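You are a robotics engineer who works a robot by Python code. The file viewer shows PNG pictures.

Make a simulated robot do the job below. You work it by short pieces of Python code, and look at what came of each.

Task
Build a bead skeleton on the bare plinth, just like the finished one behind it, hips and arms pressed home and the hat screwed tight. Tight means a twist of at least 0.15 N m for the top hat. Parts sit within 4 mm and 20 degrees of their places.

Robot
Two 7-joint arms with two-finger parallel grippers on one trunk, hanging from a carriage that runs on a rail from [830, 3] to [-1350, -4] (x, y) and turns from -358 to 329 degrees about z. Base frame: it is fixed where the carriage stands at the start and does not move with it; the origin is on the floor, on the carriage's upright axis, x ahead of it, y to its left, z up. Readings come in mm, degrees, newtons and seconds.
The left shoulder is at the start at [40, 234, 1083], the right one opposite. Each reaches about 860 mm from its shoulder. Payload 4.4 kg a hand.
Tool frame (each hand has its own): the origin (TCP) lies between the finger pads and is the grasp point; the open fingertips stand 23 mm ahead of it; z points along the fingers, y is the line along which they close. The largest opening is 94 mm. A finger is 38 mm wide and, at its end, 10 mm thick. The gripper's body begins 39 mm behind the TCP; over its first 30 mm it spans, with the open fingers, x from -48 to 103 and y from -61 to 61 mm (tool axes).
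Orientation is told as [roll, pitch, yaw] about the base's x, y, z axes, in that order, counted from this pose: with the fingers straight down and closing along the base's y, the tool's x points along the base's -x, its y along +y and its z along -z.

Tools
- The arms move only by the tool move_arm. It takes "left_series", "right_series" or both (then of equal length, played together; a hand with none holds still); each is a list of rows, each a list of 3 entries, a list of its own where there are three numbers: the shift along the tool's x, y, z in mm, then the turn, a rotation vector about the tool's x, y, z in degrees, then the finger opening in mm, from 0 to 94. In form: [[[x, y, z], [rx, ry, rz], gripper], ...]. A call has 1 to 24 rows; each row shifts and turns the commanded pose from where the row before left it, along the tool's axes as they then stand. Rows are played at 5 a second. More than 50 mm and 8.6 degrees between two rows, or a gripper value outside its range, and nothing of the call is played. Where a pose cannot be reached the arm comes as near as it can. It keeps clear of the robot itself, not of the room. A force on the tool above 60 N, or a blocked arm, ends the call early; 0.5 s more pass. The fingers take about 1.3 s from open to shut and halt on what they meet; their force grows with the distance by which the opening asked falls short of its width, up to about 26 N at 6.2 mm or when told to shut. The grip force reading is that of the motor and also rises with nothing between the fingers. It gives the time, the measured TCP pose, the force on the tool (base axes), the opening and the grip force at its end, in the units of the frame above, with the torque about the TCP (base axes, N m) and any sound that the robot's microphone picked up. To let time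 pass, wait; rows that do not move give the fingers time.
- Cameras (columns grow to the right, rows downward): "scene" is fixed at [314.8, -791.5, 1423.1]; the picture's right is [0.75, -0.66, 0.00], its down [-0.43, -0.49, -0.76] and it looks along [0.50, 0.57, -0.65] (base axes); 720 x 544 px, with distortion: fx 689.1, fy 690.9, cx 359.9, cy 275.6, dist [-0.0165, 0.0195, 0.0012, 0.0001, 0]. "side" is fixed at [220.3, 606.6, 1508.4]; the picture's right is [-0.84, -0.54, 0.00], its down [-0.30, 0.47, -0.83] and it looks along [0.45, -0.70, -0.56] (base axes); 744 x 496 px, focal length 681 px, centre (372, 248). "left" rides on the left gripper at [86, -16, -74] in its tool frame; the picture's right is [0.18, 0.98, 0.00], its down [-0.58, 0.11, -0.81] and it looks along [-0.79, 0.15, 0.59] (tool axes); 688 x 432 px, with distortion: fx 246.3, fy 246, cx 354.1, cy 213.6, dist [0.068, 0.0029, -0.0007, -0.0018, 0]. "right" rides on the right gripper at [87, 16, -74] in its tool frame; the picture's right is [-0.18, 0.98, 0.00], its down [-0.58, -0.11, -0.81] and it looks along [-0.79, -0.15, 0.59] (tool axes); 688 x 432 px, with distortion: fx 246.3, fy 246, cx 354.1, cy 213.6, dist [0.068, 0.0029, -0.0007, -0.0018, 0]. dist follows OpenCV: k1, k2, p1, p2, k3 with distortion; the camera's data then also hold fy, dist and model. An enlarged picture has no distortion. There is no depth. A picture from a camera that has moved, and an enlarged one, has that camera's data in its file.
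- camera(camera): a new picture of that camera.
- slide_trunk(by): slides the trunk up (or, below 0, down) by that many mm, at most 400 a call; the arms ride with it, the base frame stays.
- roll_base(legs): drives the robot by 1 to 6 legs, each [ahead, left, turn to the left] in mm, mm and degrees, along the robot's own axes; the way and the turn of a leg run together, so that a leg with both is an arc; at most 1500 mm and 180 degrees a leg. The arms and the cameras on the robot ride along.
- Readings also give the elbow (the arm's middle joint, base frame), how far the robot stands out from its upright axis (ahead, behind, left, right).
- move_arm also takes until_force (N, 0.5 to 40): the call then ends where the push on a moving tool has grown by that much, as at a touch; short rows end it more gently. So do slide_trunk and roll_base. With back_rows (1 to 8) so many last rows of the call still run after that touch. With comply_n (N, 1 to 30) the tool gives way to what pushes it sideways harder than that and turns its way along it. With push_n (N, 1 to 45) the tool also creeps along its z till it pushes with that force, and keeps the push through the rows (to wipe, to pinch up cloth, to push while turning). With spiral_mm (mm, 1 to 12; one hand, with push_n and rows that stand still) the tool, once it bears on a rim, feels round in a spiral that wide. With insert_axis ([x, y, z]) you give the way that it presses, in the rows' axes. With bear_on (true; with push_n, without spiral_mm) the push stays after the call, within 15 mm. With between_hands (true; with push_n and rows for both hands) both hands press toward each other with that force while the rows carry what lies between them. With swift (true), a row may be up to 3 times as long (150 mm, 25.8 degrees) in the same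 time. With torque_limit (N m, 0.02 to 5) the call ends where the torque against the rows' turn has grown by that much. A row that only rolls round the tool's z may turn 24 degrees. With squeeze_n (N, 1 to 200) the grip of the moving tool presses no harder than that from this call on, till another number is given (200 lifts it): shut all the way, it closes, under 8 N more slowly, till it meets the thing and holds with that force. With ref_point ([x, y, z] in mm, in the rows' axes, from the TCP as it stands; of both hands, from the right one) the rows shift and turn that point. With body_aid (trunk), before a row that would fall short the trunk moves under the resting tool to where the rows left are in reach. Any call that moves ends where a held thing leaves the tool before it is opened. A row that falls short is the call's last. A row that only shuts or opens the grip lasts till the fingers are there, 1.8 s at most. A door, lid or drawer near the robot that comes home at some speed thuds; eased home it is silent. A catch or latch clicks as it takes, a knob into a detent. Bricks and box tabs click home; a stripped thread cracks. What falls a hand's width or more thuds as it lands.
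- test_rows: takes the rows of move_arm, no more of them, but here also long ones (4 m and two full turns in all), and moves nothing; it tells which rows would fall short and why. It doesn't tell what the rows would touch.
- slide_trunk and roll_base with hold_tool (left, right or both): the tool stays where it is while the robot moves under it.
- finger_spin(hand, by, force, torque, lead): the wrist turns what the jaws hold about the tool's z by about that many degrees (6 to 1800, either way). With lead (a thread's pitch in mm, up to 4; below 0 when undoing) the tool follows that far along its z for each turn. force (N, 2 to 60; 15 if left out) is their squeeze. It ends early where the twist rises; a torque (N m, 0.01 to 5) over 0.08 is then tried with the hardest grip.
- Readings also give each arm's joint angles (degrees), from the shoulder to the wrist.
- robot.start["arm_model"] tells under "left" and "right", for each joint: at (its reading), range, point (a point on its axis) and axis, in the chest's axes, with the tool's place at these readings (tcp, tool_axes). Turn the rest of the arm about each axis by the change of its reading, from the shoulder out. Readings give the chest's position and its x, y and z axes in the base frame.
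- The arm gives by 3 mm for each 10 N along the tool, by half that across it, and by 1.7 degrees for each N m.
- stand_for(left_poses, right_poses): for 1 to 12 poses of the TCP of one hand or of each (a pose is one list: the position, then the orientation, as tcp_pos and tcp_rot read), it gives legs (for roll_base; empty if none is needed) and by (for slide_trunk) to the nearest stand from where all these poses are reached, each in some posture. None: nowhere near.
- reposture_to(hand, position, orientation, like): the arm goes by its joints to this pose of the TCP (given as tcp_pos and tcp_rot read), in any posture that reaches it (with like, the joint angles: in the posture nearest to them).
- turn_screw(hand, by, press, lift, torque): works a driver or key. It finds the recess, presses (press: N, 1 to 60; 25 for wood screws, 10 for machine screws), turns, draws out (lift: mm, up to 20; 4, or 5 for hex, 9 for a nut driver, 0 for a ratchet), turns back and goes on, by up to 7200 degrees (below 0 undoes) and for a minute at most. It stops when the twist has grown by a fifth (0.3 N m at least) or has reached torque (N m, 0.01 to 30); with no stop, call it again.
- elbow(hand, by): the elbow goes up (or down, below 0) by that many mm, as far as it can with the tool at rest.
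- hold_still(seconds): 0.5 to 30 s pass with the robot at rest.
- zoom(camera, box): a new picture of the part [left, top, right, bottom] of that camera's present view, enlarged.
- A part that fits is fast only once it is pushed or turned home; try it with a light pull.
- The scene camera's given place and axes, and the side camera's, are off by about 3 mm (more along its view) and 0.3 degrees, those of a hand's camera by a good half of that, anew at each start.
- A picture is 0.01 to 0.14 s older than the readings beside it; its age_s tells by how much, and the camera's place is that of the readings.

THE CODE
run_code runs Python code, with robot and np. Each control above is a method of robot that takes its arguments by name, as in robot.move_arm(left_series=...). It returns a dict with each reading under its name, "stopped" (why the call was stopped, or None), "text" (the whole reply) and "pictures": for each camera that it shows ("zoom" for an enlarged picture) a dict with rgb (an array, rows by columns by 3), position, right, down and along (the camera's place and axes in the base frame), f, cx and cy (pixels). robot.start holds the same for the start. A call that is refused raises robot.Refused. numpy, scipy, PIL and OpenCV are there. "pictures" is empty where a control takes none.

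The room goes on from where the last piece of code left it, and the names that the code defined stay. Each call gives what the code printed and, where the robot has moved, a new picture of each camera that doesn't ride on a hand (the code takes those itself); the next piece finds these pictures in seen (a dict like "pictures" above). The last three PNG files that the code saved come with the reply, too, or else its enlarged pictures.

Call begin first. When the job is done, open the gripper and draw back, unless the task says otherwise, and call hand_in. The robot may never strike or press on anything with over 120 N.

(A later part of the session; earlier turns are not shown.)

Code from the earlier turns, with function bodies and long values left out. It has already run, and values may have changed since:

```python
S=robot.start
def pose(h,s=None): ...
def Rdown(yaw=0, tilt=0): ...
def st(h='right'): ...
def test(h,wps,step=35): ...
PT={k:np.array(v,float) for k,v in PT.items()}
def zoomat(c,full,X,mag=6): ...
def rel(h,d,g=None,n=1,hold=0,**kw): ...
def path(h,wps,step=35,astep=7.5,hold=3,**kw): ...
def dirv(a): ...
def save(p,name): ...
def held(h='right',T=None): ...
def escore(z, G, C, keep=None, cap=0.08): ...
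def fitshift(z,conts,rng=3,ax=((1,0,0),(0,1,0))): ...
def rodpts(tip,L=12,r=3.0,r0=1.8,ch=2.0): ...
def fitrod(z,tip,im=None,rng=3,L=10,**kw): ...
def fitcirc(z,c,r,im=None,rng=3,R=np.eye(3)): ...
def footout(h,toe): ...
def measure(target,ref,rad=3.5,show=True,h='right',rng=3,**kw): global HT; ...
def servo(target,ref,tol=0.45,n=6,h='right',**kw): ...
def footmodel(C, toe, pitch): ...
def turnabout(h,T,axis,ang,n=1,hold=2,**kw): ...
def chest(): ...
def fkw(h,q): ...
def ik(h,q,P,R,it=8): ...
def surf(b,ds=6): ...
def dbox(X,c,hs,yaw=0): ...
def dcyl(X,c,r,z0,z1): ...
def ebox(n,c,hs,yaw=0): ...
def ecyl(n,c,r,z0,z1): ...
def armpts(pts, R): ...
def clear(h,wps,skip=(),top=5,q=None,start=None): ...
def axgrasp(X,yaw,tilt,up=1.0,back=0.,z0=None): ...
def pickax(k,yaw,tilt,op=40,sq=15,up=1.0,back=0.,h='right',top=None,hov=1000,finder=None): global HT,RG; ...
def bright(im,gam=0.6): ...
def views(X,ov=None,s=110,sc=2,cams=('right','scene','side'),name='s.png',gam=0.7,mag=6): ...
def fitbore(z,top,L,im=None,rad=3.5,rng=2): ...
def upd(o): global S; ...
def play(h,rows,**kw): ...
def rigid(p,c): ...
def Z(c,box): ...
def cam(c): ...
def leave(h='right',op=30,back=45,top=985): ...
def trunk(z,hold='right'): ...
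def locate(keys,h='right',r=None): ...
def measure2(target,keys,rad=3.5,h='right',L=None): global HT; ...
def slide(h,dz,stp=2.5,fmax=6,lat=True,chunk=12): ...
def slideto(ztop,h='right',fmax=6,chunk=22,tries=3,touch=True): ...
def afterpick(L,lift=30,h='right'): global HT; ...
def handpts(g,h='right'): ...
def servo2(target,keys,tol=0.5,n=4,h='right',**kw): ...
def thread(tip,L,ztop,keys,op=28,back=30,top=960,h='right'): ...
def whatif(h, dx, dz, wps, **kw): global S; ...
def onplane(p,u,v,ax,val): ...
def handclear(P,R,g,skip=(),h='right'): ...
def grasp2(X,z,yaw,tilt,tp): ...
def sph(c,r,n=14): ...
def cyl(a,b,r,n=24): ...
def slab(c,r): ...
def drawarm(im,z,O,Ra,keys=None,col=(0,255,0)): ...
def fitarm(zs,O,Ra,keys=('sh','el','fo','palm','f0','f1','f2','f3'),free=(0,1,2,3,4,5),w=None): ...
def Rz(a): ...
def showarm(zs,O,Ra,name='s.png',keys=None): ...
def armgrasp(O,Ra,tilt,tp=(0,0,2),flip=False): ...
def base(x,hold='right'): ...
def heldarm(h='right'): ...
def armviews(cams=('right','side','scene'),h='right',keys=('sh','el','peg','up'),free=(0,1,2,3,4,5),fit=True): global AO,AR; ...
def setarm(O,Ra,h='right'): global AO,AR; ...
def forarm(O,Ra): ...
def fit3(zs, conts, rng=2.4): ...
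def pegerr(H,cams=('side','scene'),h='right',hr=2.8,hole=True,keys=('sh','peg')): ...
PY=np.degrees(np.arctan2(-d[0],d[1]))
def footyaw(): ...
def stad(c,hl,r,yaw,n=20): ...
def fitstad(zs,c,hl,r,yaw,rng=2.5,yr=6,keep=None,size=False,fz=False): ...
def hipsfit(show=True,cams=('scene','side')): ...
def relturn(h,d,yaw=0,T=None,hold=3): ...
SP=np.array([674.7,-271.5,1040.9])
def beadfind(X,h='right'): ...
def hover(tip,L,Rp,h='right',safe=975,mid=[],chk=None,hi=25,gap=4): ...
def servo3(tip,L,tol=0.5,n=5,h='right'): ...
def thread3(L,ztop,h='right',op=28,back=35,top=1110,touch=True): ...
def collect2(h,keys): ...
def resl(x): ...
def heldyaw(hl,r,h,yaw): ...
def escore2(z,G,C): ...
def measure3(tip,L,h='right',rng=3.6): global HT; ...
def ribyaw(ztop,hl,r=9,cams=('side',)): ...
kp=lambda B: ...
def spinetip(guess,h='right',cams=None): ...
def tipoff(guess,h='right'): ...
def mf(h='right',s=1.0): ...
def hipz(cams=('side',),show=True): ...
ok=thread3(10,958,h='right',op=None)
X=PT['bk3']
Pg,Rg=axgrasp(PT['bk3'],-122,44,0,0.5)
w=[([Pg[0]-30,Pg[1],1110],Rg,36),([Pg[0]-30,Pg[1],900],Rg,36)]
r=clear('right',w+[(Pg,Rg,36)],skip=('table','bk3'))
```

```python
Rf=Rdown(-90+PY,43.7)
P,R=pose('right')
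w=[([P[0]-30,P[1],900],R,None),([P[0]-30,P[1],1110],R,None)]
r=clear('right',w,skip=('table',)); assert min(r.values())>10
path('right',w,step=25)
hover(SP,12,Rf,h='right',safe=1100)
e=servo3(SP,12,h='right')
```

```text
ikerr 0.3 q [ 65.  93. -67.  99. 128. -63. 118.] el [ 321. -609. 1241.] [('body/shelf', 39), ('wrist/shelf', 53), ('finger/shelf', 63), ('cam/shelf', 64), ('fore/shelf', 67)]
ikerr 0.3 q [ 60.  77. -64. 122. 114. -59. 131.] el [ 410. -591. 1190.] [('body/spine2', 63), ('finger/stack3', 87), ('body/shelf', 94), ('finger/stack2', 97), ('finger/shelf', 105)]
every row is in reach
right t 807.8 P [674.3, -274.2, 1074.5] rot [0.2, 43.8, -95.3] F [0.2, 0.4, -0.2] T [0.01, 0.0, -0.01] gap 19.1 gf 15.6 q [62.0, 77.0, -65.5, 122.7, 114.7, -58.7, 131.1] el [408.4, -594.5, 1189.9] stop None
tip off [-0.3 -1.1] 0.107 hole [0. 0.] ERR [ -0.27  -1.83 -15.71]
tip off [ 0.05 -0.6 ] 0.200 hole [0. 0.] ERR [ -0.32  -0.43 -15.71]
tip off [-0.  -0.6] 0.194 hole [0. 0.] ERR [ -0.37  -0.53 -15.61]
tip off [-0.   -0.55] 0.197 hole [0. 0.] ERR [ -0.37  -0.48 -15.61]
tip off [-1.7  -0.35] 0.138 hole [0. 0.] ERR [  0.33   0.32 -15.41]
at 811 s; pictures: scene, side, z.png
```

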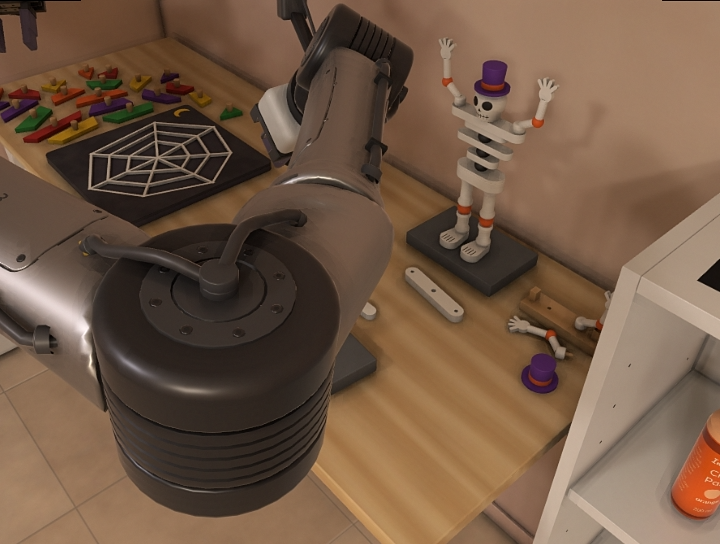

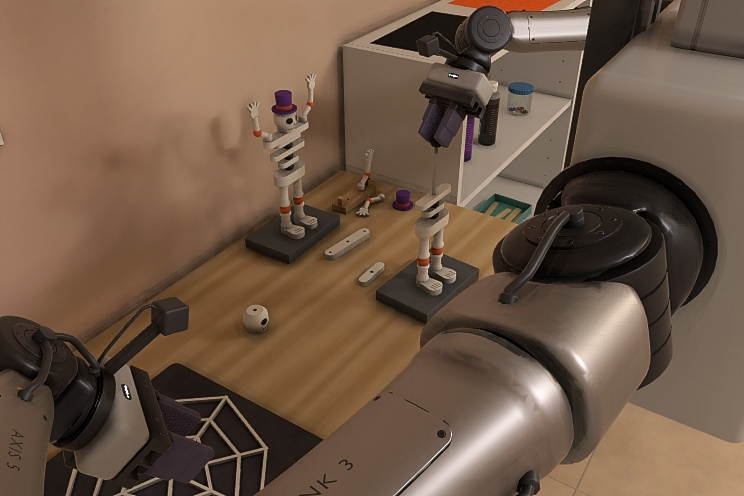

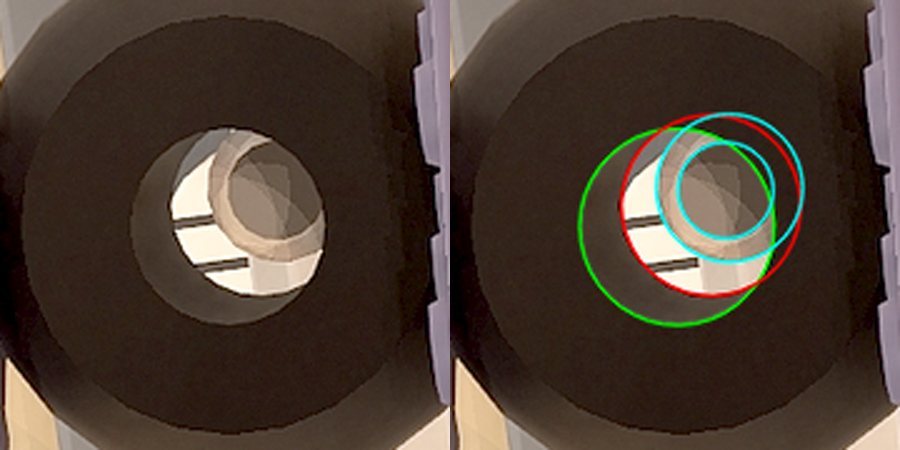

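```python
ok=thread3(12,970,h='right',op=None); st('right'); print(held('right'))
```

```text
tip off [-1.7  -0.35] 0.137 hole [0. 0.] ERR [  0.33   0.32 -15.41]
[ 673.8 -273.8 1045.1] [0.2 0.9 3.6] [0.03, 0.01, -0.01] 
STOPPED stopped in row 2 (right hand): t
[ 673.8 -273.7 1044.8] [-0.9, -0.9, 0.2] [0.0, 0.01, -0.02] STOP
  >> heard: pop
[ 673.4 -274.4 1023.4] [0.0, -0.4, -0.5] [0.04, 0.02, -0.02] 
[ 672.8 -273.7 1000. ] [0.7, -0.4, -0.5] [0.01, -0.01, 0.02] 
[ 673.4 -273.5  979.5] [0.0, -0.2, 0.7] [0.02, -0.01, 0.01] 
[ 674.9 -274.3  973.1] [0.6, -0.2, -0.2] [0.02, 0.02, -0.01] 
  >> heard: snap
STOPPED stopped in row 6 (right hand): t
[ 673.5 -272.6  970. ] [-0.6, 1.1, 1.4] [0.01, -0.03, -0.01] STOP
threaded True
right t 829.4 P [673.1, -276.0, 987.4] rot [0.2, 43.8, -95.2] F [-0.6, 1.1, 1.4] T [0.01, -0.03, -0.01] gap 19.1 gf 15.4 q [52.7, 74.9, -69.6, 118.8, 110.0, -50.7, 123.4] el [409.1, -585.7, 1163.6] stop None
[ 673.46 -272.57  970.01]
at 829 s; pictures: scene, side, z.png
```

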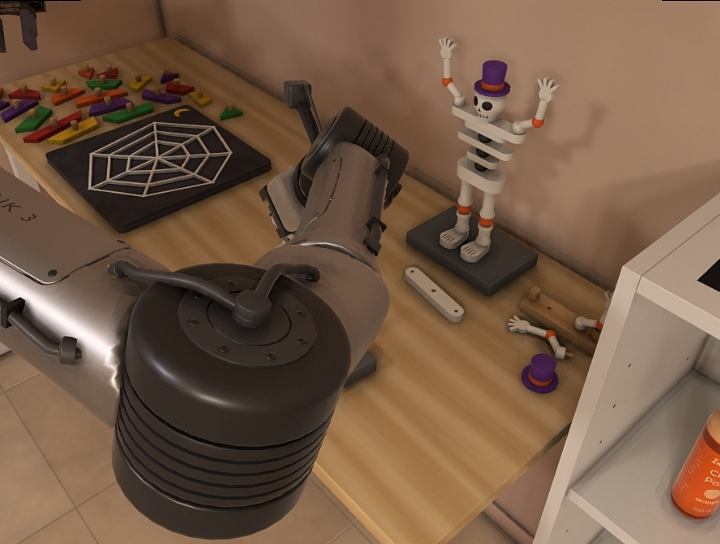

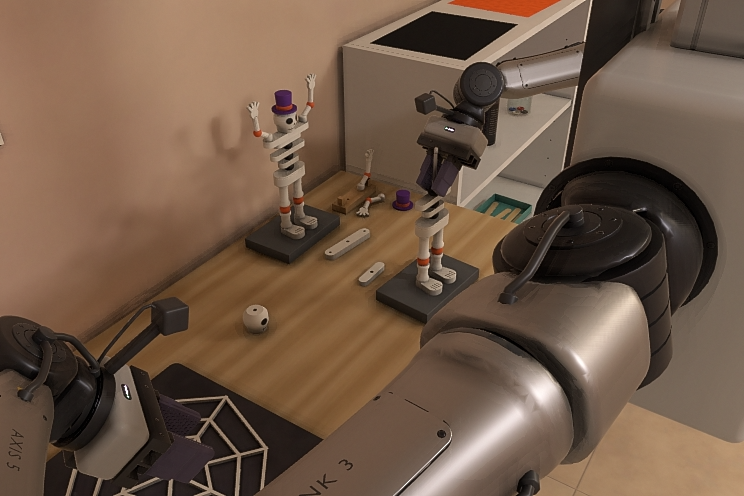

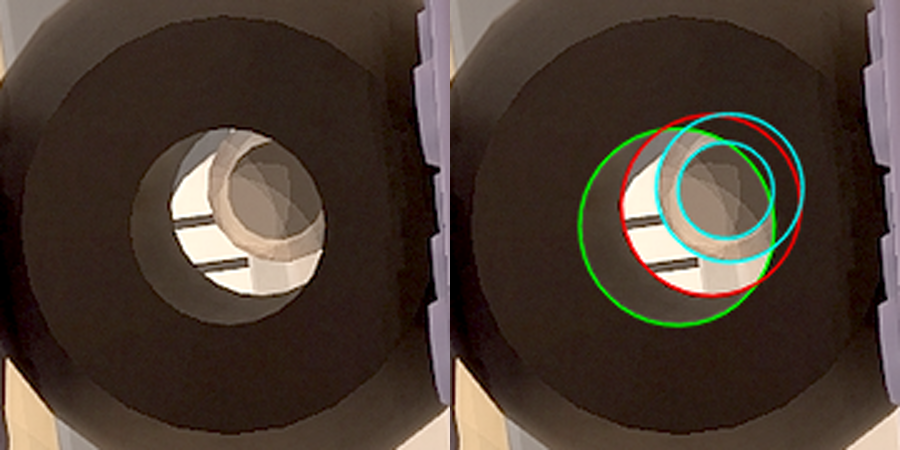

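```python
assert ok
hipz()
leave('right',op=34,back=40,top=1110); st('right')
hipz(); c_,y_=ribyaw(958,46)
ecyl('stack4',SP[:2],10.5,958,970)
```

```text
hips top [ 674.62 -271.72  913.75] 0.29555262048314346
right t 833.3 P [672.0, -303.4, 1110.0] rot [0.1, 43.9, -95.2] F [0.5, 0.9, 0.3] T [-0.01, -0.04, 0.01] gap 33.9 gf 0.1 q [61.7, 80.2, -59.9, 120.9, 120.1, -64.2, 128.4] el [393.1, -596.8, 1203.7] stop None
hips top [ 674.57 -271.72  913.8 ] 0.29001331288003174
centre off [-0.33  0.93  0.  ] yaw off 0.6891015599315615
at 833 s; pictures: scene, side, h.png, s.png
```

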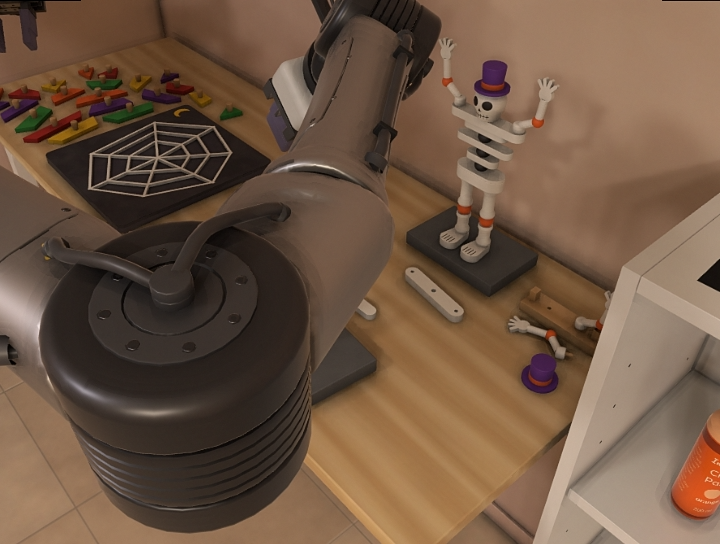

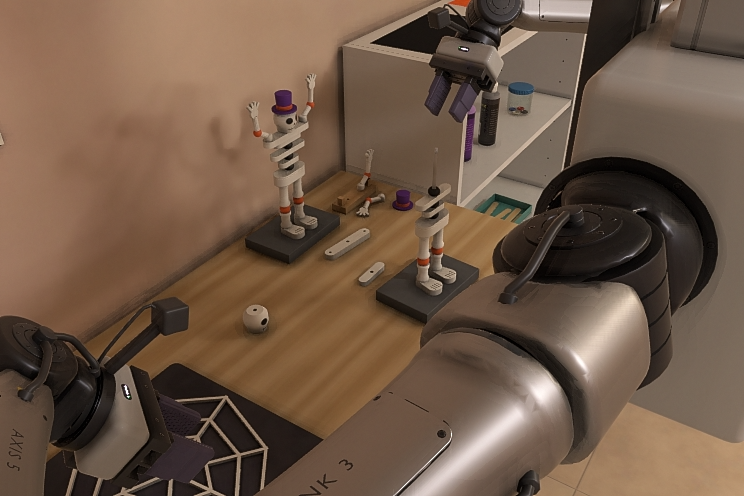

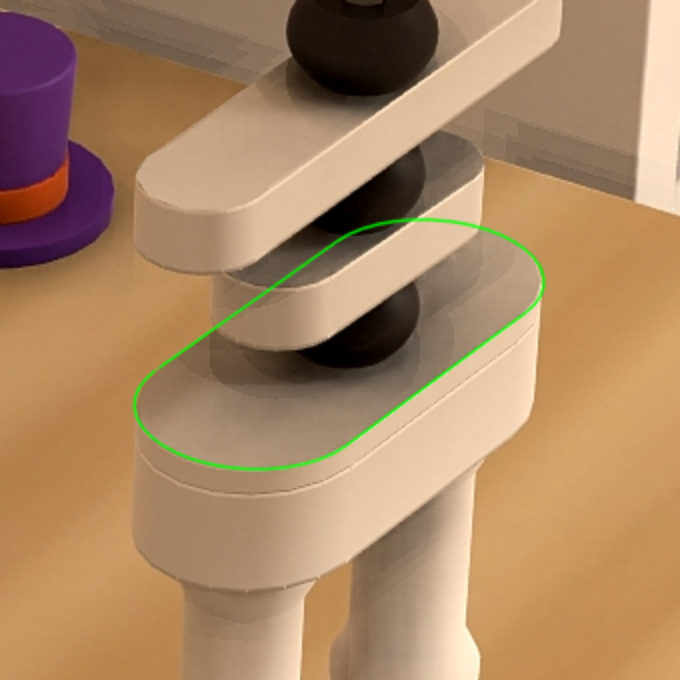

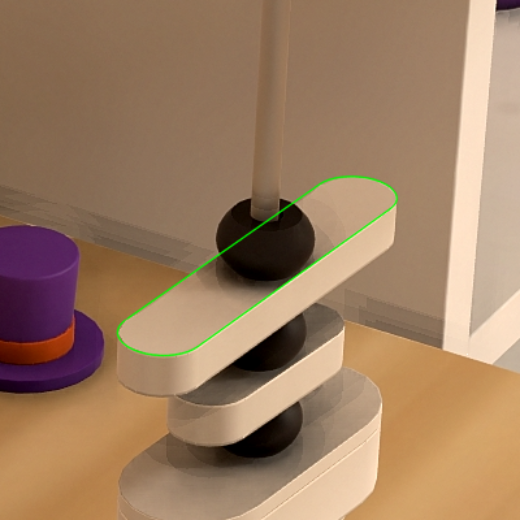

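```python
P,R=pose('right')
for k,yaw,tilt,back,zt in(('ribM',-90,40,4,980),('shC',-97.7,40,4,992),('shC',-97.7,33,8,992)):
    X=PT[k]; Pg,Rg=axgrasp(X,yaw,tilt,-1.0,back); HT_=Rg.T@(X-Pg); Rf=Rdown(-90+PY,tilt)
    w=[([Pg[0],Pg[1],1110],Rg,34),(Pg,Rg,34)]
    print(k); clear('right',w,skip=('table',k),top=7)
    w2=w+[([Pg[0],Pg[1],1110],Rg,20),(SP+[0,0,30]-Rf@HT_,Rf,20),(np.array([SP[0],SP[1],zt])-Rf@HT_,Rf,20)]
    r=clear('right',w2,skip=('table',k,'spine2'),top=8); print(test('right',w2))
```

```text
ribM
ikerr 0.3 q [ 44.  46. -70.  76. 106. -56.  99.] el [ 508. -483. 1040.] [('finger/plinth', 21), ('body/plinth', 22), ('body/ribM', 35), ('body/table', 36), ('finger/spine2', 41), ('body/hips2', 43), ('fore/stack3', 45)]
ikerr 0.3 q [ 54.  74. -67. 120. 106. -55. 129.] el [ 415. -587. 1165.] [('finger/stack4', 0), ('body/spine2', 8), ('finger/stack3', 11), ('finger/plinth', 21), ('finger/stack2', 21), ('body/plinth', 22), ('finger/stack', 33), ('body/ribM', 35)]
every row is in reach
shC
ikerr 0.3 q [ 51.  35. -65.  45. 110. -64.  87.] el [ 562. -427. 1040.] [('body/mplinth', 26), ('finger/mplinth', 26), ('body/mlegs', 27), ('body/shC', 28), ('cam/mlegs', 35), ('body/table', 36), ('body/arm2', 37)]
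ikerr 0.3 q [ 55.  75. -67. 121. 106. -56. 130.] el [ 415. -587. 1169.] [('finger/stack4', 9), ('body/spine2', 15), ('finger/stack3', 21), ('body/mplinth', 26), ('finger/mplinth', 26), ('body/mlegs', 27), ('body/shC', 28), ('finger/stack2', 31)]
every row is in reach
shC
ikerr 0.3 q [ 52.  36. -67.  49. 103. -63.  94.] el [ 563. -432. 1047.] [('body/mlegs', 26), ('finger/mplinth', 26), ('body/mplinth', 30), ('cam/mlegs', 33), ('body/shC', 35), ('finger/mlegs', 40), ('body/arm2', 43)]
ikerr 0.3 q [ 58.  73. -69. 122.  99. -61. 137.] el [ 425. -584. 1170.] [('finger/stack4', 9), ('body/spine2', 13), ('finger/stack3', 21), ('body/mlegs', 26), ('finger/mplinth', 26), ('body/mplinth', 30), ('finger/stack2', 31), ('cam/mlegs', 33)]
every row is in reach
at 833 s; pictures: scene, side
```

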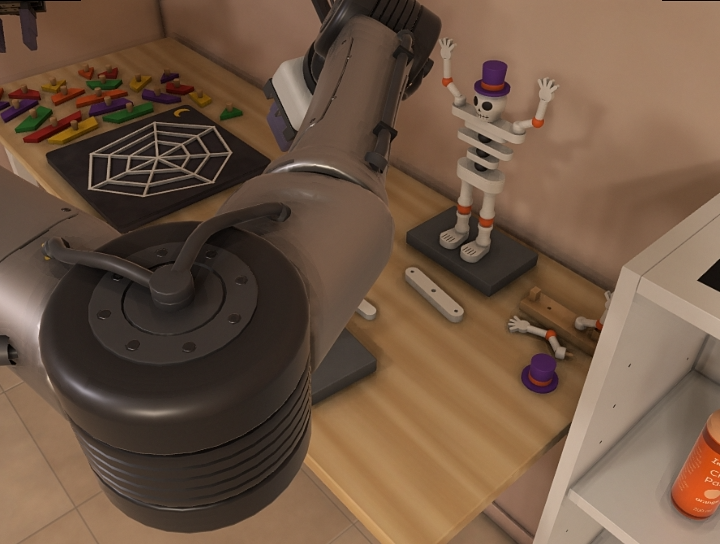

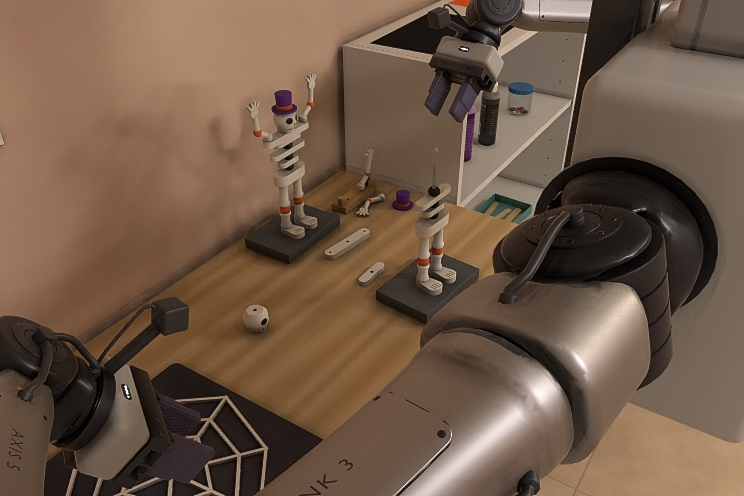

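```python
X=PT['ribM']; Pg,Rg=axgrasp(X,-90,43,-1.0,3)
w=[([Pg[0]+5,Pg[1]-25,1115],Rg,32),([Pg[0]+5,Pg[1]-10,900],Rg,32)]
r=clear('right',w,skip=('table',)); assert min(r.values())>15
path('right',w,step=25); st('right')
r=clear('right',[(Pg,Rg,32)],skip=('table','ribM'),top=8)
```

```text
ikerr 0.3 q [ 51.  54. -67.  88. 110. -61. 107.] el [ 502. -518. 1088.] [('finger/spine2', 45), ('body/hips2', 52), ('body/stack4', 55), ('body/stack2', 55), ('body/stack', 56)]
right t 836.9 P [787.9, -266.8, 900.4] rot [0.0, 42.9, -90.1] F [-0.4, -0.6, -0.4] T [-0.01, 0.01, 0.04] gap 32.3 gf 0.1 q [51.4, 54.0, -67.6, 87.7, 109.9, -61.0, 106.9] el [503.5, -518.3, 1090.5] stop None
ikerr 0.0 q [ 44.  46. -69.  75. 110. -56.  95.] el [ 505. -482. 1037.] [('body/plinth', 20), ('finger/plinth', 22), ('body/table', 33), ('body/ribM', 33), ('body/shC', 45), ('body/hips2', 47), ('body/legL', 49), ('fore/stack3', 49)]
at 837 s; pictures: scene, side
```

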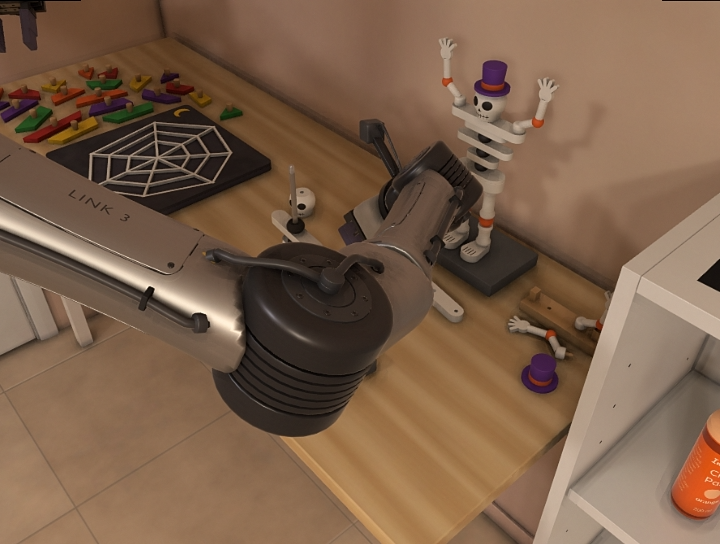

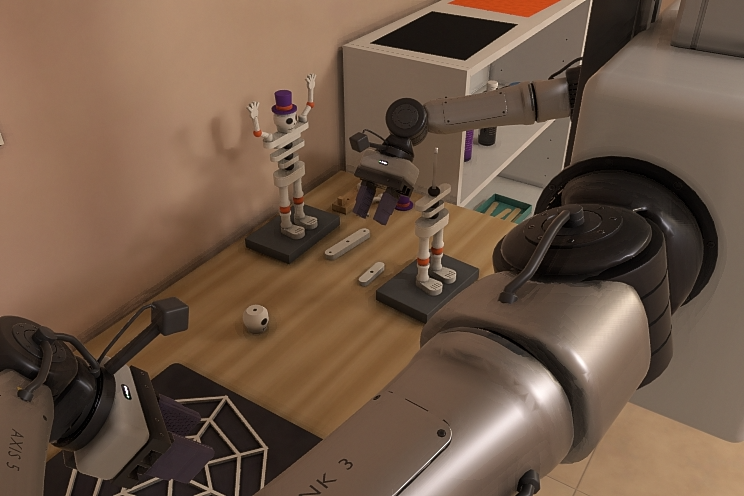

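```python
pickax('ribM',-90,43,op=32,sq=20,up=-0.5,back=3,h='right',hov=850)
assert 14<S['right_finger_gap']<20
afterpick(10); st('right')
```

```text
pos err [1.75 2.19 2.42]
right t 838.4 P [781.3, -258.4, 811.2] rot [-0.1, 42.8, -90.2] F [-0.5, -1.2, 0.5] T [0.01, 0.0, 0.03] gap 32.3 gf 0.0 q [44.5, 48.2, -67.9, 78.7, 108.7, -56.7, 98.7] el [503.2, -493.6, 1049.2] stop None
seen [-0.8  -0.85  0.  ]
seen [-0.7 -1.   0. ]
pos err [-1.8  -0.44 -2.02]
right t 841.2 P [784.0, -257.0, 791.6] rot [0.2, 43.0, -89.6] F [-0.1, 0.4, -0.3] T [-0.04, 0.02, -0.02] gap 32.3 gf 0.0 q [44.2, 46.3, -69.2, 74.9, 110.1, -55.9, 95.1] el [503.2, -485.3, 1036.8] stop None
right t 842.8 P [784.0, -257.0, 791.6] rot [0.2, 43.0, -89.6] F [-0.3, 0.3, -0.2] T [0.01, -0.03, 0.03] gap 16.7 gf 18.9 q [44.2, 46.3, -69.2, 74.9, 110.1, -55.9, 95.1] el [503.2, -485.3, 1036.8] stop None
HT [-11.1   -0.18  18.72] 0.45881939027856217
pos err [1.6 0.  2. ]
shift [ 0.   -0.05  0.  ] bore [ -1.4  -0.7 -10. ] (np.float64(0.5556464045030426), np.float64(0.5384068349804001))
right t 844.3 P [782.4, -257.0, 819.6] rot [0.2, 43.0, -89.6] F [0.3, 0.0, -0.4] T [0.02, -0.02, 0.01] gap 16.7 gf 18.5 q [45.7, 48.8, -68.8, 79.9, 109.3, -56.7, 99.2] el [505.0, -496.5, 1049.2] stop None
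at 844 s; pictures: scene, side, z.png, b.png
```

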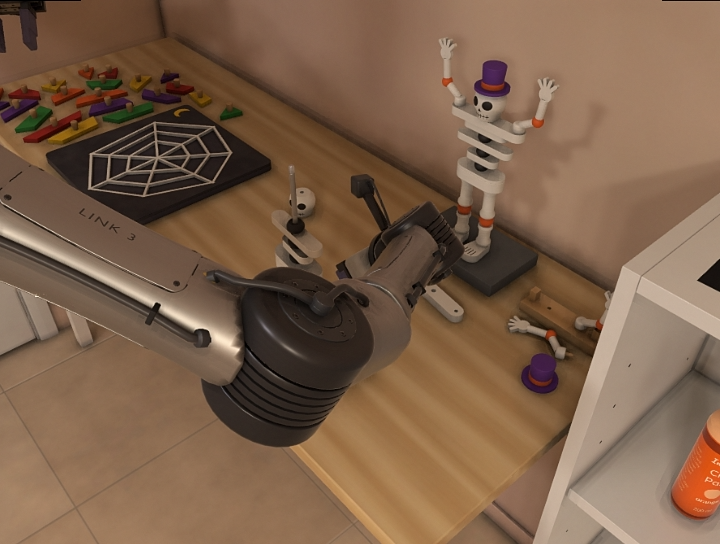

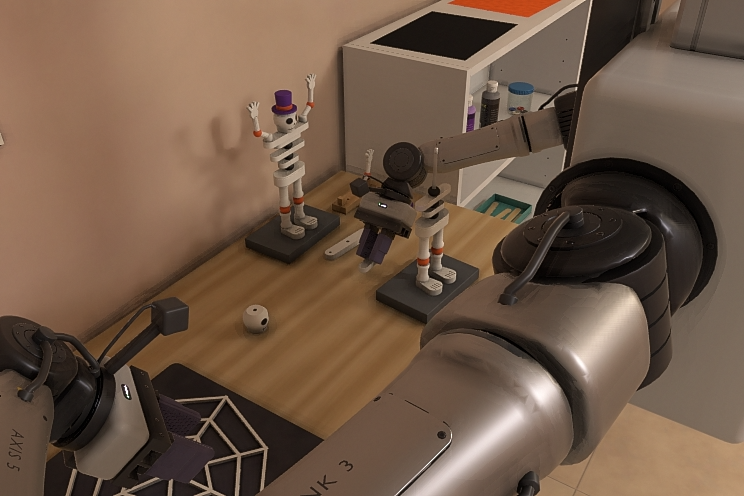

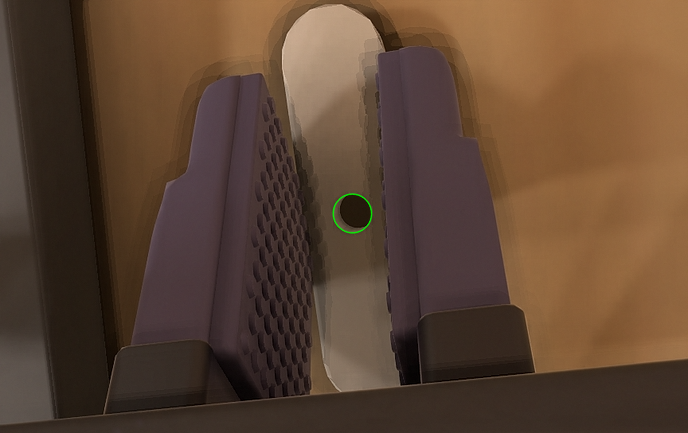

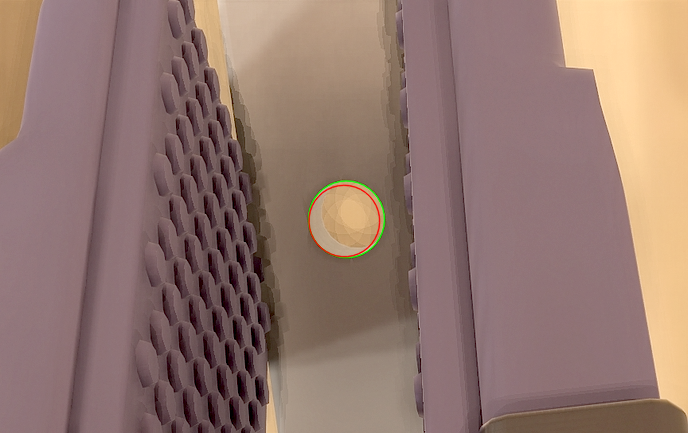

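```python
Rf=Rdown(-90+PY,43)
P,R=pose('right')
w=[([P[0]+3,P[1]-10,900],R,None),([P[0]+3,P[1]-20,1110],R,None)]
r=clear('right',w,skip=('table',)); assert min(r.values())>10
path('right',w,step=25)
hover(SP,10,Rf,h='right',safe=1100)
e=servo3(SP,10,h='right')
```

```text
ikerr 0.3 q [ 69.  60. -61.  98. 116. -76. 124.] el [ 504. -545. 1169.] [('finger/plinth', 41), ('body/hips2', 44), ('body/legL', 50), ('body/stack', 51), ('body/legR', 51)]
ikerr 0.0 q [ 60.  77. -62. 122. 114. -60. 132.] el [ 410. -591. 1189.] [('body/spine2', 66), ('finger/stack4', 77), ('finger/stack3', 89), ('finger/stack2', 99), ('finger/stack', 111)]
every row is in reach
right t 850.8 P [674.9, -276.2, 1078.0] rot [0.3, 42.9, -95.1] F [0.1, 0.1, -0.7] T [0.0, 0.03, -0.02] gap 16.7 gf 19.2 q [58.9, 76.4, -61.0, 122.3, 113.7, -60.9, 132.0] el [407.8, -590.8, 1187.7] stop None
tip off [-1.65 -0.65] 0.102 hole [0. 0.] ERR [ -2.17  -0.5  -15.33]
tip off [-1.6 -0.7] 0.090 hole [0. 0.] ERR [ -0.22   0.35 -16.23]
at 852 s; pictures: scene, side, z.png
```

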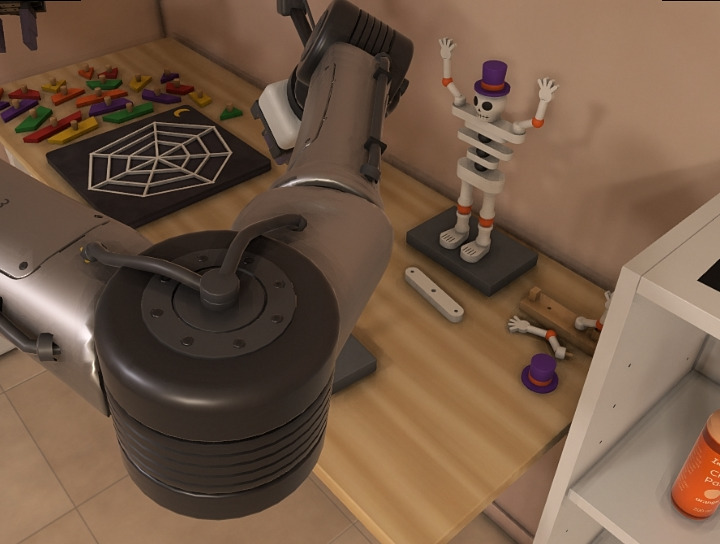

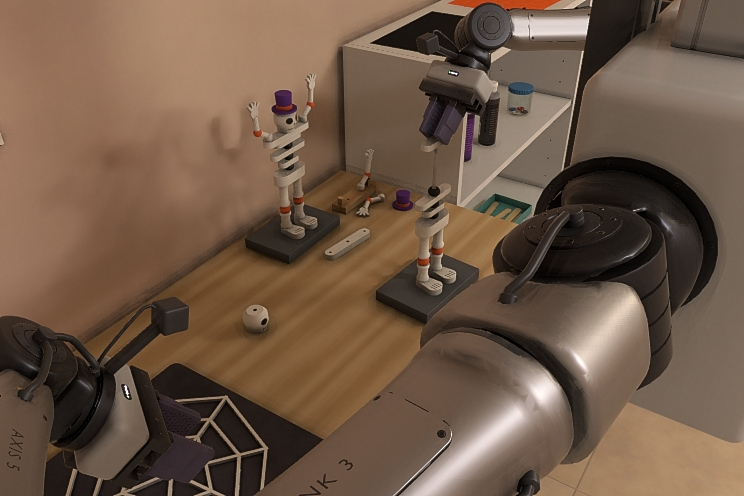

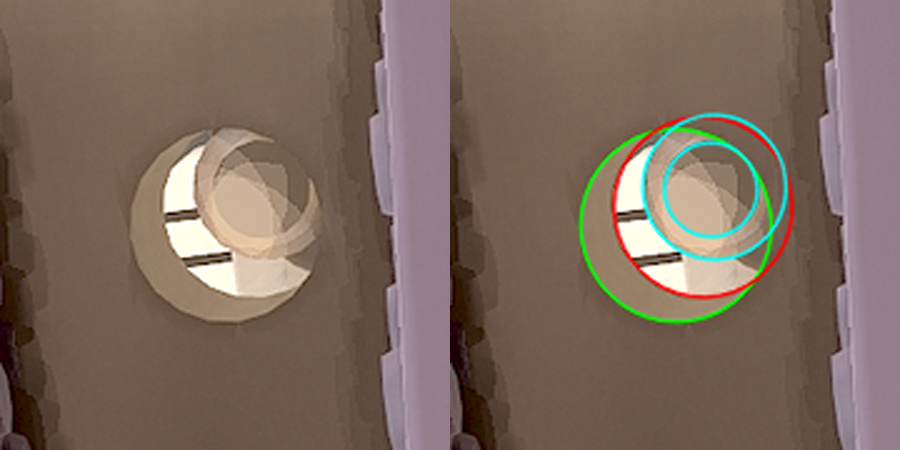

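```python
ok=thread3(10,980,h='right',op=None); st('right'); print(held('right')); hipz()
```

```text
tip off [-1.6 -0.7] 0.090 hole [0. 0.] ERR [ -0.22   0.35 -16.23]
  >> heard: pop
[ 674.5 -272.  1039.6] [ 0.2  0.  -0.4] [0.03, -0.04, 0.0] 
[ 672.6 -270.7 1016.3] [-0.5, 0.5, 0.1] [0.02, 0.01, -0.03] 
[ 675.2 -272.2  993.7] [0.9, -0.1, -0.2] [-0.02, 0.01, 0.01] 
[ 675.6 -273.   985.8] [-0.2, 0.7, 0.1] [-0.01, -0.03, 0.02] 
  >> heard: snap
STOPPED stopped in row 8 (right hand): t
[ 674.1 -272.3  977.7] [-1.0, -0.5, 0.5] [0.01, 0.0, 0.02] STOP
threaded True
right t 865.1 P [673.8, -276.9, 999.0] rot [0.3, 43.1, -95.1] F [-1.0, -0.5, 0.5] T [0.01, 0.0, 0.02] gap 16.4 gf 18.7 q [54.1, 75.3, -68.7, 119.7, 109.7, -52.5, 125.3] el [410.6, -587.1, 1167.8] stop None
[ 674.13 -272.27  977.75]
hips top [ 674.57 -271.72  913.8 ] 0.29330470571741274
at 865 s; pictures: scene, side, z.png, h.png
```

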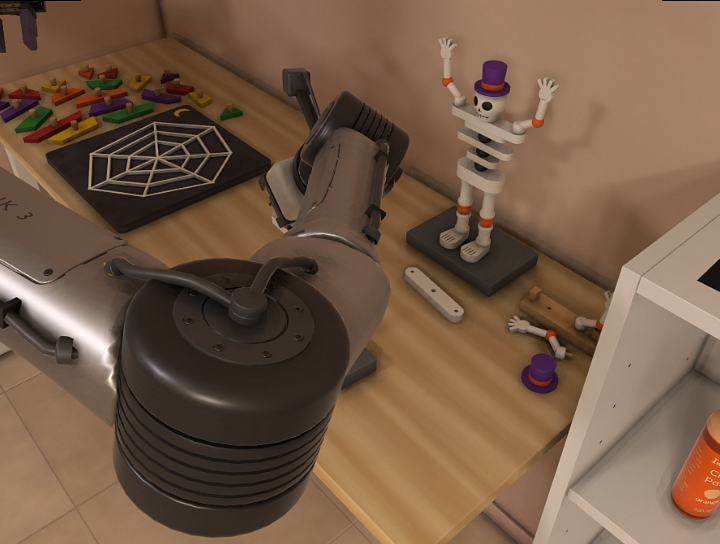

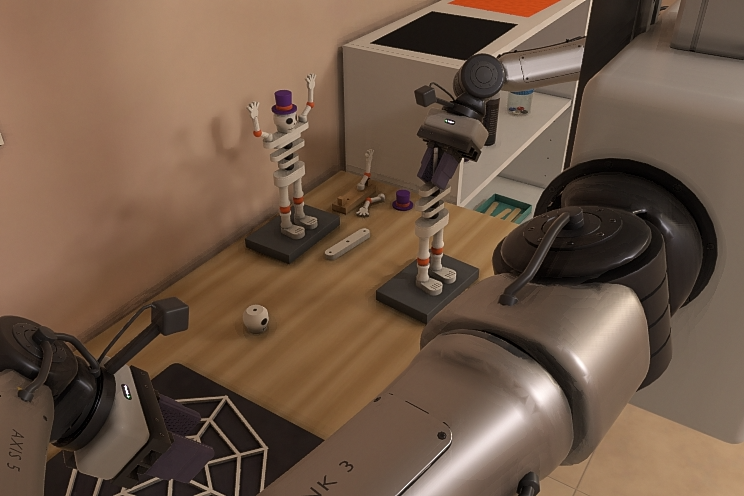

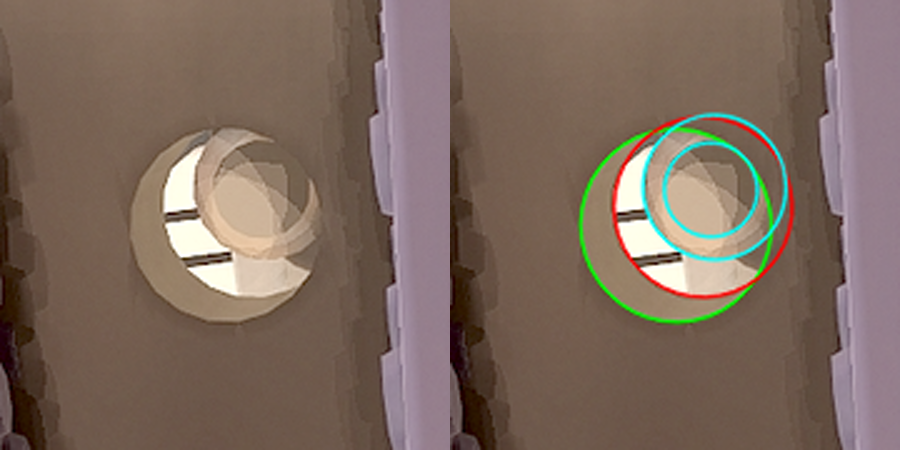

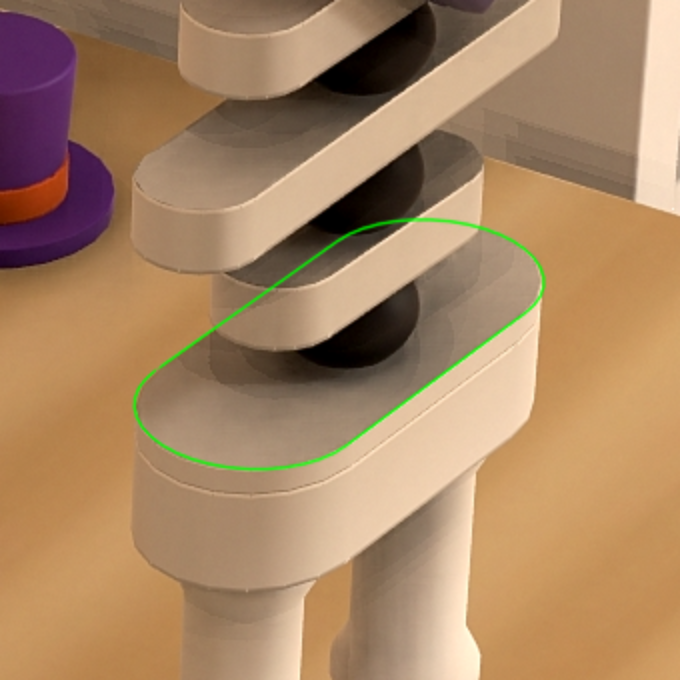

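```python
assert ok
leave('right',op=32,back=40,top=1110); st('right')
hipz(); c_,y_=ribyaw(980,36)
ebox('stack5',[SP[0],SP[1],975],[9,36,5],PY)
X=PT['shC']; Pg,Rg=axgrasp(X,-97.7,42,-0.5,3)
w=[([Pg[0]-10,Pg[1]-15,1115],Rg,36),([Pg[0]-10,Pg[1]-5,900],Rg,36)]
r=clear('right',w+[(Pg,Rg,36)],skip=('table','shC'),top=8)
```

```text
pos err [-0.44  1.5   2.11]
pos err [-0.2 -1.2 -2.3]
right t 869.5 P [671.8, -304.4, 1112.3] rot [0.3, 43.1, -95.1] F [0.7, -0.1, 0.5] T [0.01, -0.02, -0.01] gap 31.7 gf 0.0 q [62.4, 80.3, -59.7, 121.2, 119.6, -65.2, 129.1] el [390.8, -599.0, 1202.6] stop None
hips top [ 674.57 -271.72  913.8 ] 0.29138328600219404
centre off [-0.34  0.7   0.  ] yaw off -0.38887646878520954
ikerr 0.3 q [ 51.  36. -64.  45. 112. -65.  86.] el [ 561. -428. 1038.] [('body/mplinth', 25), ('finger/mplinth', 25), ('body/shC', 26), ('body/mlegs', 28), ('body/table', 34), ('cam/mlegs', 35), ('body/arm2', 36), ('finger/mlegs', 39)]
at 870 s; pictures: scene, side, h.png, s.png
```

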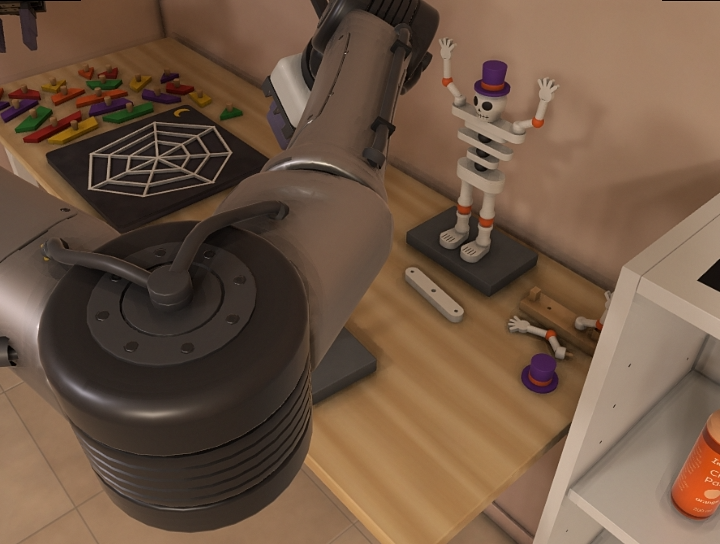

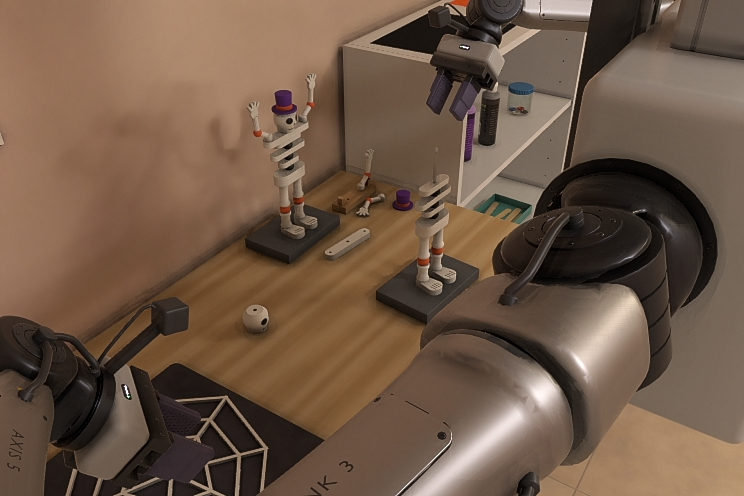

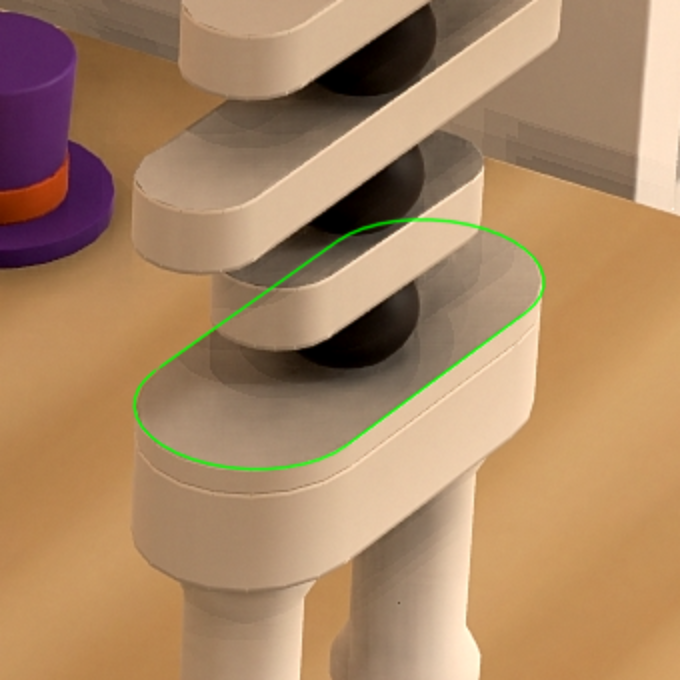

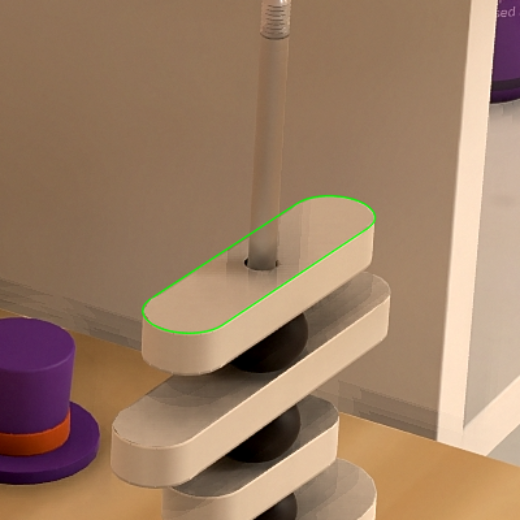

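```python
assert min(r.values())>15
path('right',w,step=25); st('right')
pickax('shC',-97.7,42,op=36,sq=25,up=0.0,back=3,h='right',hov=850)
assert 18<S['right_finger_gap']<24
afterpick(12); st('right'); save(cam('right'),'c.png')
```

```text
pos err [ 1.41 -0.04  2.9 ]
right t 873.6 P [864.7, -318.5, 897.1] rot [-0.3, 41.9, -97.8] F [0.0, 0.4, 0.3] T [0.0, 0.0, -0.02] gap 35.6 gf 0.1 q [56.2, 47.4, -66.1, 66.9, 112.1, -66.1, 101.5] el [540.0, -488.3, 1088.6] stop None
pos err [ 0.71  0.66 -1.78]
right t 875.1 P [875.4, -314.2, 817.9] rot [0.1, 41.8, -97.9] F [0.0, 0.7, -0.5] T [0.0, -0.03, 0.01] gap 35.6 gf 0.0 q [51.9, 39.2, -64.8, 52.2, 111.8, -64.6, 91.1] el [552.7, -448.4, 1049.1] stop None
seen [-1.05 -0.6   0.  ]
pos err [-1.54  1.86  0.01]
seen [-0.6 -1.5  0. ]
pos err [ 0.28 -2.09  0.31]
right t 878.3 P [875.1, -312.7, 789.9] rot [0.4, 42.4, -97.7] F [0.4, 0.0, 0.3] T [0.02, -0.01, -0.01] gap 35.6 gf 0.0 q [50.4, 36.1, -63.6, 46.3, 112.2, -64.5, 86.4] el [558.4, -430.6, 1037.9] stop None
right t 879.6 P [875.1, -312.7, 789.9] rot [0.4, 42.4, -97.7] F [-0.1, 0.4, 1.0] T [0.03, -0.03, -0.02] gap 20.7 gf 25.1 q [50.4, 36.1, -63.6, 46.3, 112.2, -64.5, 86.4] el [558.4, -430.6, 1037.9] stop None
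HT [-9.4   0.   15.24] 0.4445141364947533
shift [0.05 0.   0.  ] bore [ -1.75  -0.9  -12.  ] (np.float64(0.4149361674295104), np.float64(0.38271146747623697))
right t 881.1 P [875.9, -313.2, 818.4] rot [0.4, 42.4, -97.7] F [0.0, 0.4, 0.3] T [0.0, -0.01, 0.03] gap 20.7 gf 25.9 q [51.3, 39.3, -63.5, 52.7, 111.2, -64.8, 91.1] el [550.7, -449.6, 1048.9] stop None
at 881 s; pictures: scene, side, z.png, b.png, c.png
```

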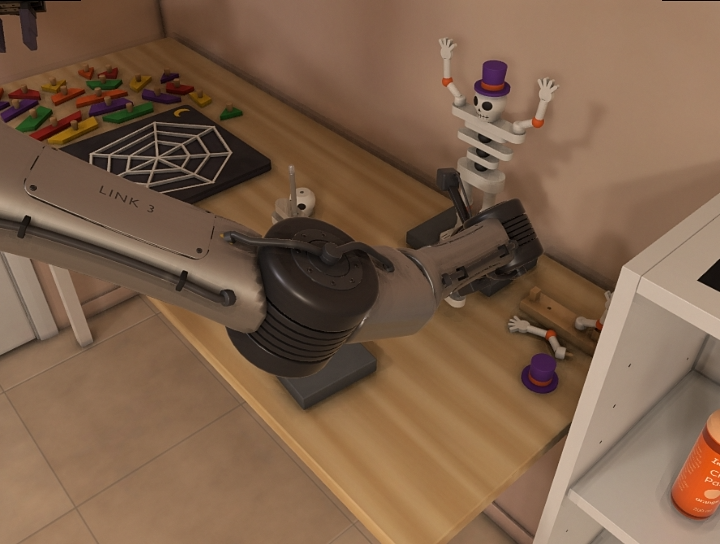

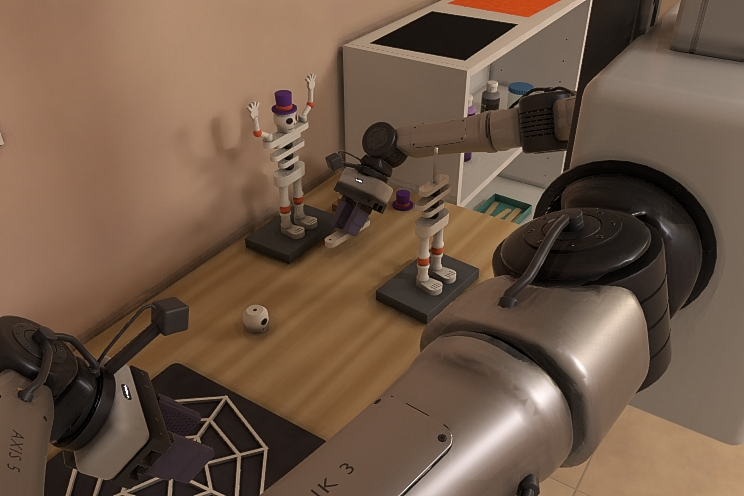

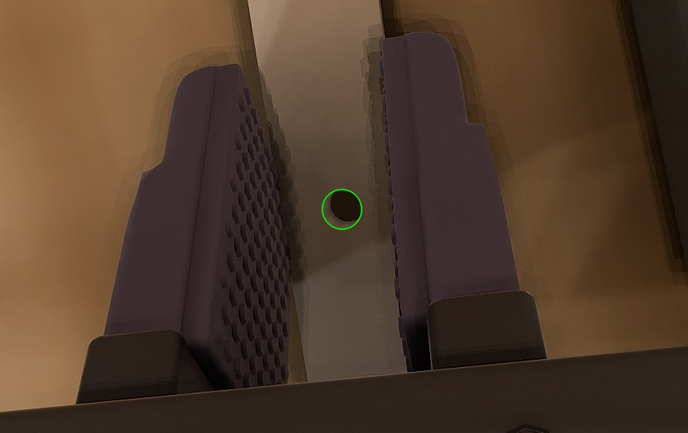

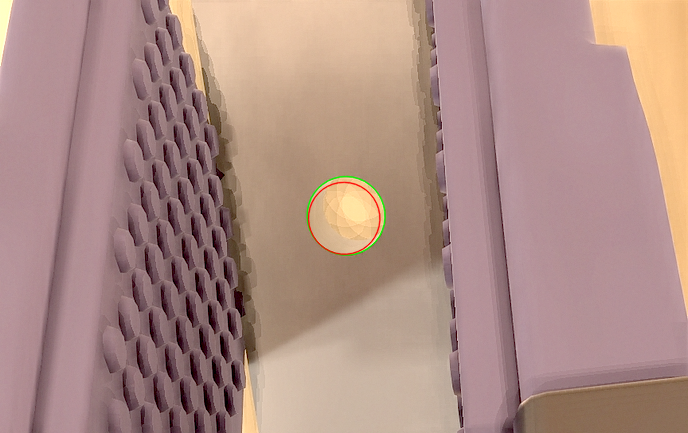

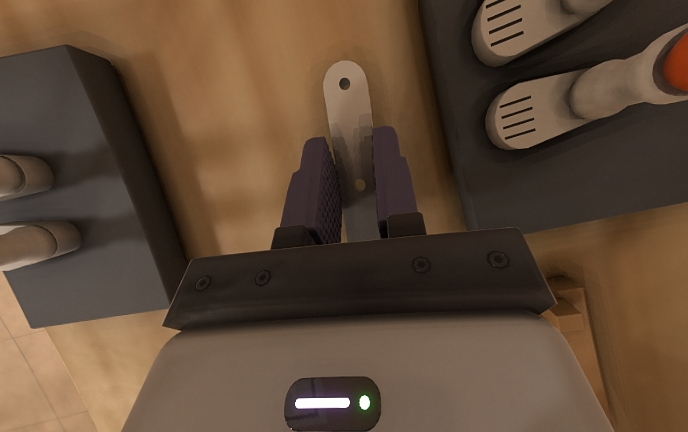

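```python
Rf=Rdown(-90+PY,42.3)
P,R=pose('right')
w=[([P[0]-15,P[1]-5,900],R,None),([P[0]-30,P[1]-15,1115],R,None)]
r=clear('right',w,skip=('table',)); assert min(r.values())>10
path('right',w,step=25)
Xe=held('right')+50*dirv(82.3); z=zoomat('right',cam('right'),Xe,6); im=bright(z['rgb']); print(fitcirc(z,Xe,2.8,None,2),Xe); save(im,'c.png')
hover(SP,12,Rf,h='right',safe=1100)
e=servo3(SP,12,h='right')
```

```text
ikerr 0.3 q [ 71.  57. -60.  84. 114. -80. 121.] el [ 523. -531. 1171.] [('body/mlegs', 32), ('cam/mlegs', 44), ('finger/mplinth', 46), ('finger/mlegs', 50), ('body/mbody', 59)]
pos err [-1.6 -1.7 -0.9]
(array([ 854.85, -273.96, 1098.31]), np.float64(0.5603913065701726)) [ 854.8  -273.66 1098.31]
ikerr 0.3 q [ 59.  76. -61. 123. 113. -61. 133.] el [ 412. -590. 1185.] [('body/spine2', 64), ('finger/stack5', 65), ('finger/stack4', 75), ('finger/stack3', 87), ('finger/stack2', 97)]
every row is in reach
pos err [ 4.04  0.81 -1.01]
pos err [-1.96 -0.49  0.29]
right t 888.2 P [676.3, -274.3, 1074.7] rot [0.3, 42.4, -95.3] F [0.2, -0.7, -0.3] T [0.01, -0.01, 0.0] gap 20.7 gf 26.1 q [57.1, 75.8, -59.9, 122.4, 112.0, -60.9, 132.6] el [411.5, -591.2, 1182.1] stop None
tip off [ 0.05 -0.1 ] 0.131 hole [0. 0.] ERR [ -1.99  -0.61 -15.71]
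tip off [-1.85 -0.15] 0.115 hole [0.05 0.  ] ERR [ -1.43  -0.93 -15.71]
tip off [-1.8 -0.1] 0.103 hole [-0.05  0.  ] ERR [ -0.33   0.22 -16.91]
at 890 s; pictures: scene, side, c.png, z.png
```

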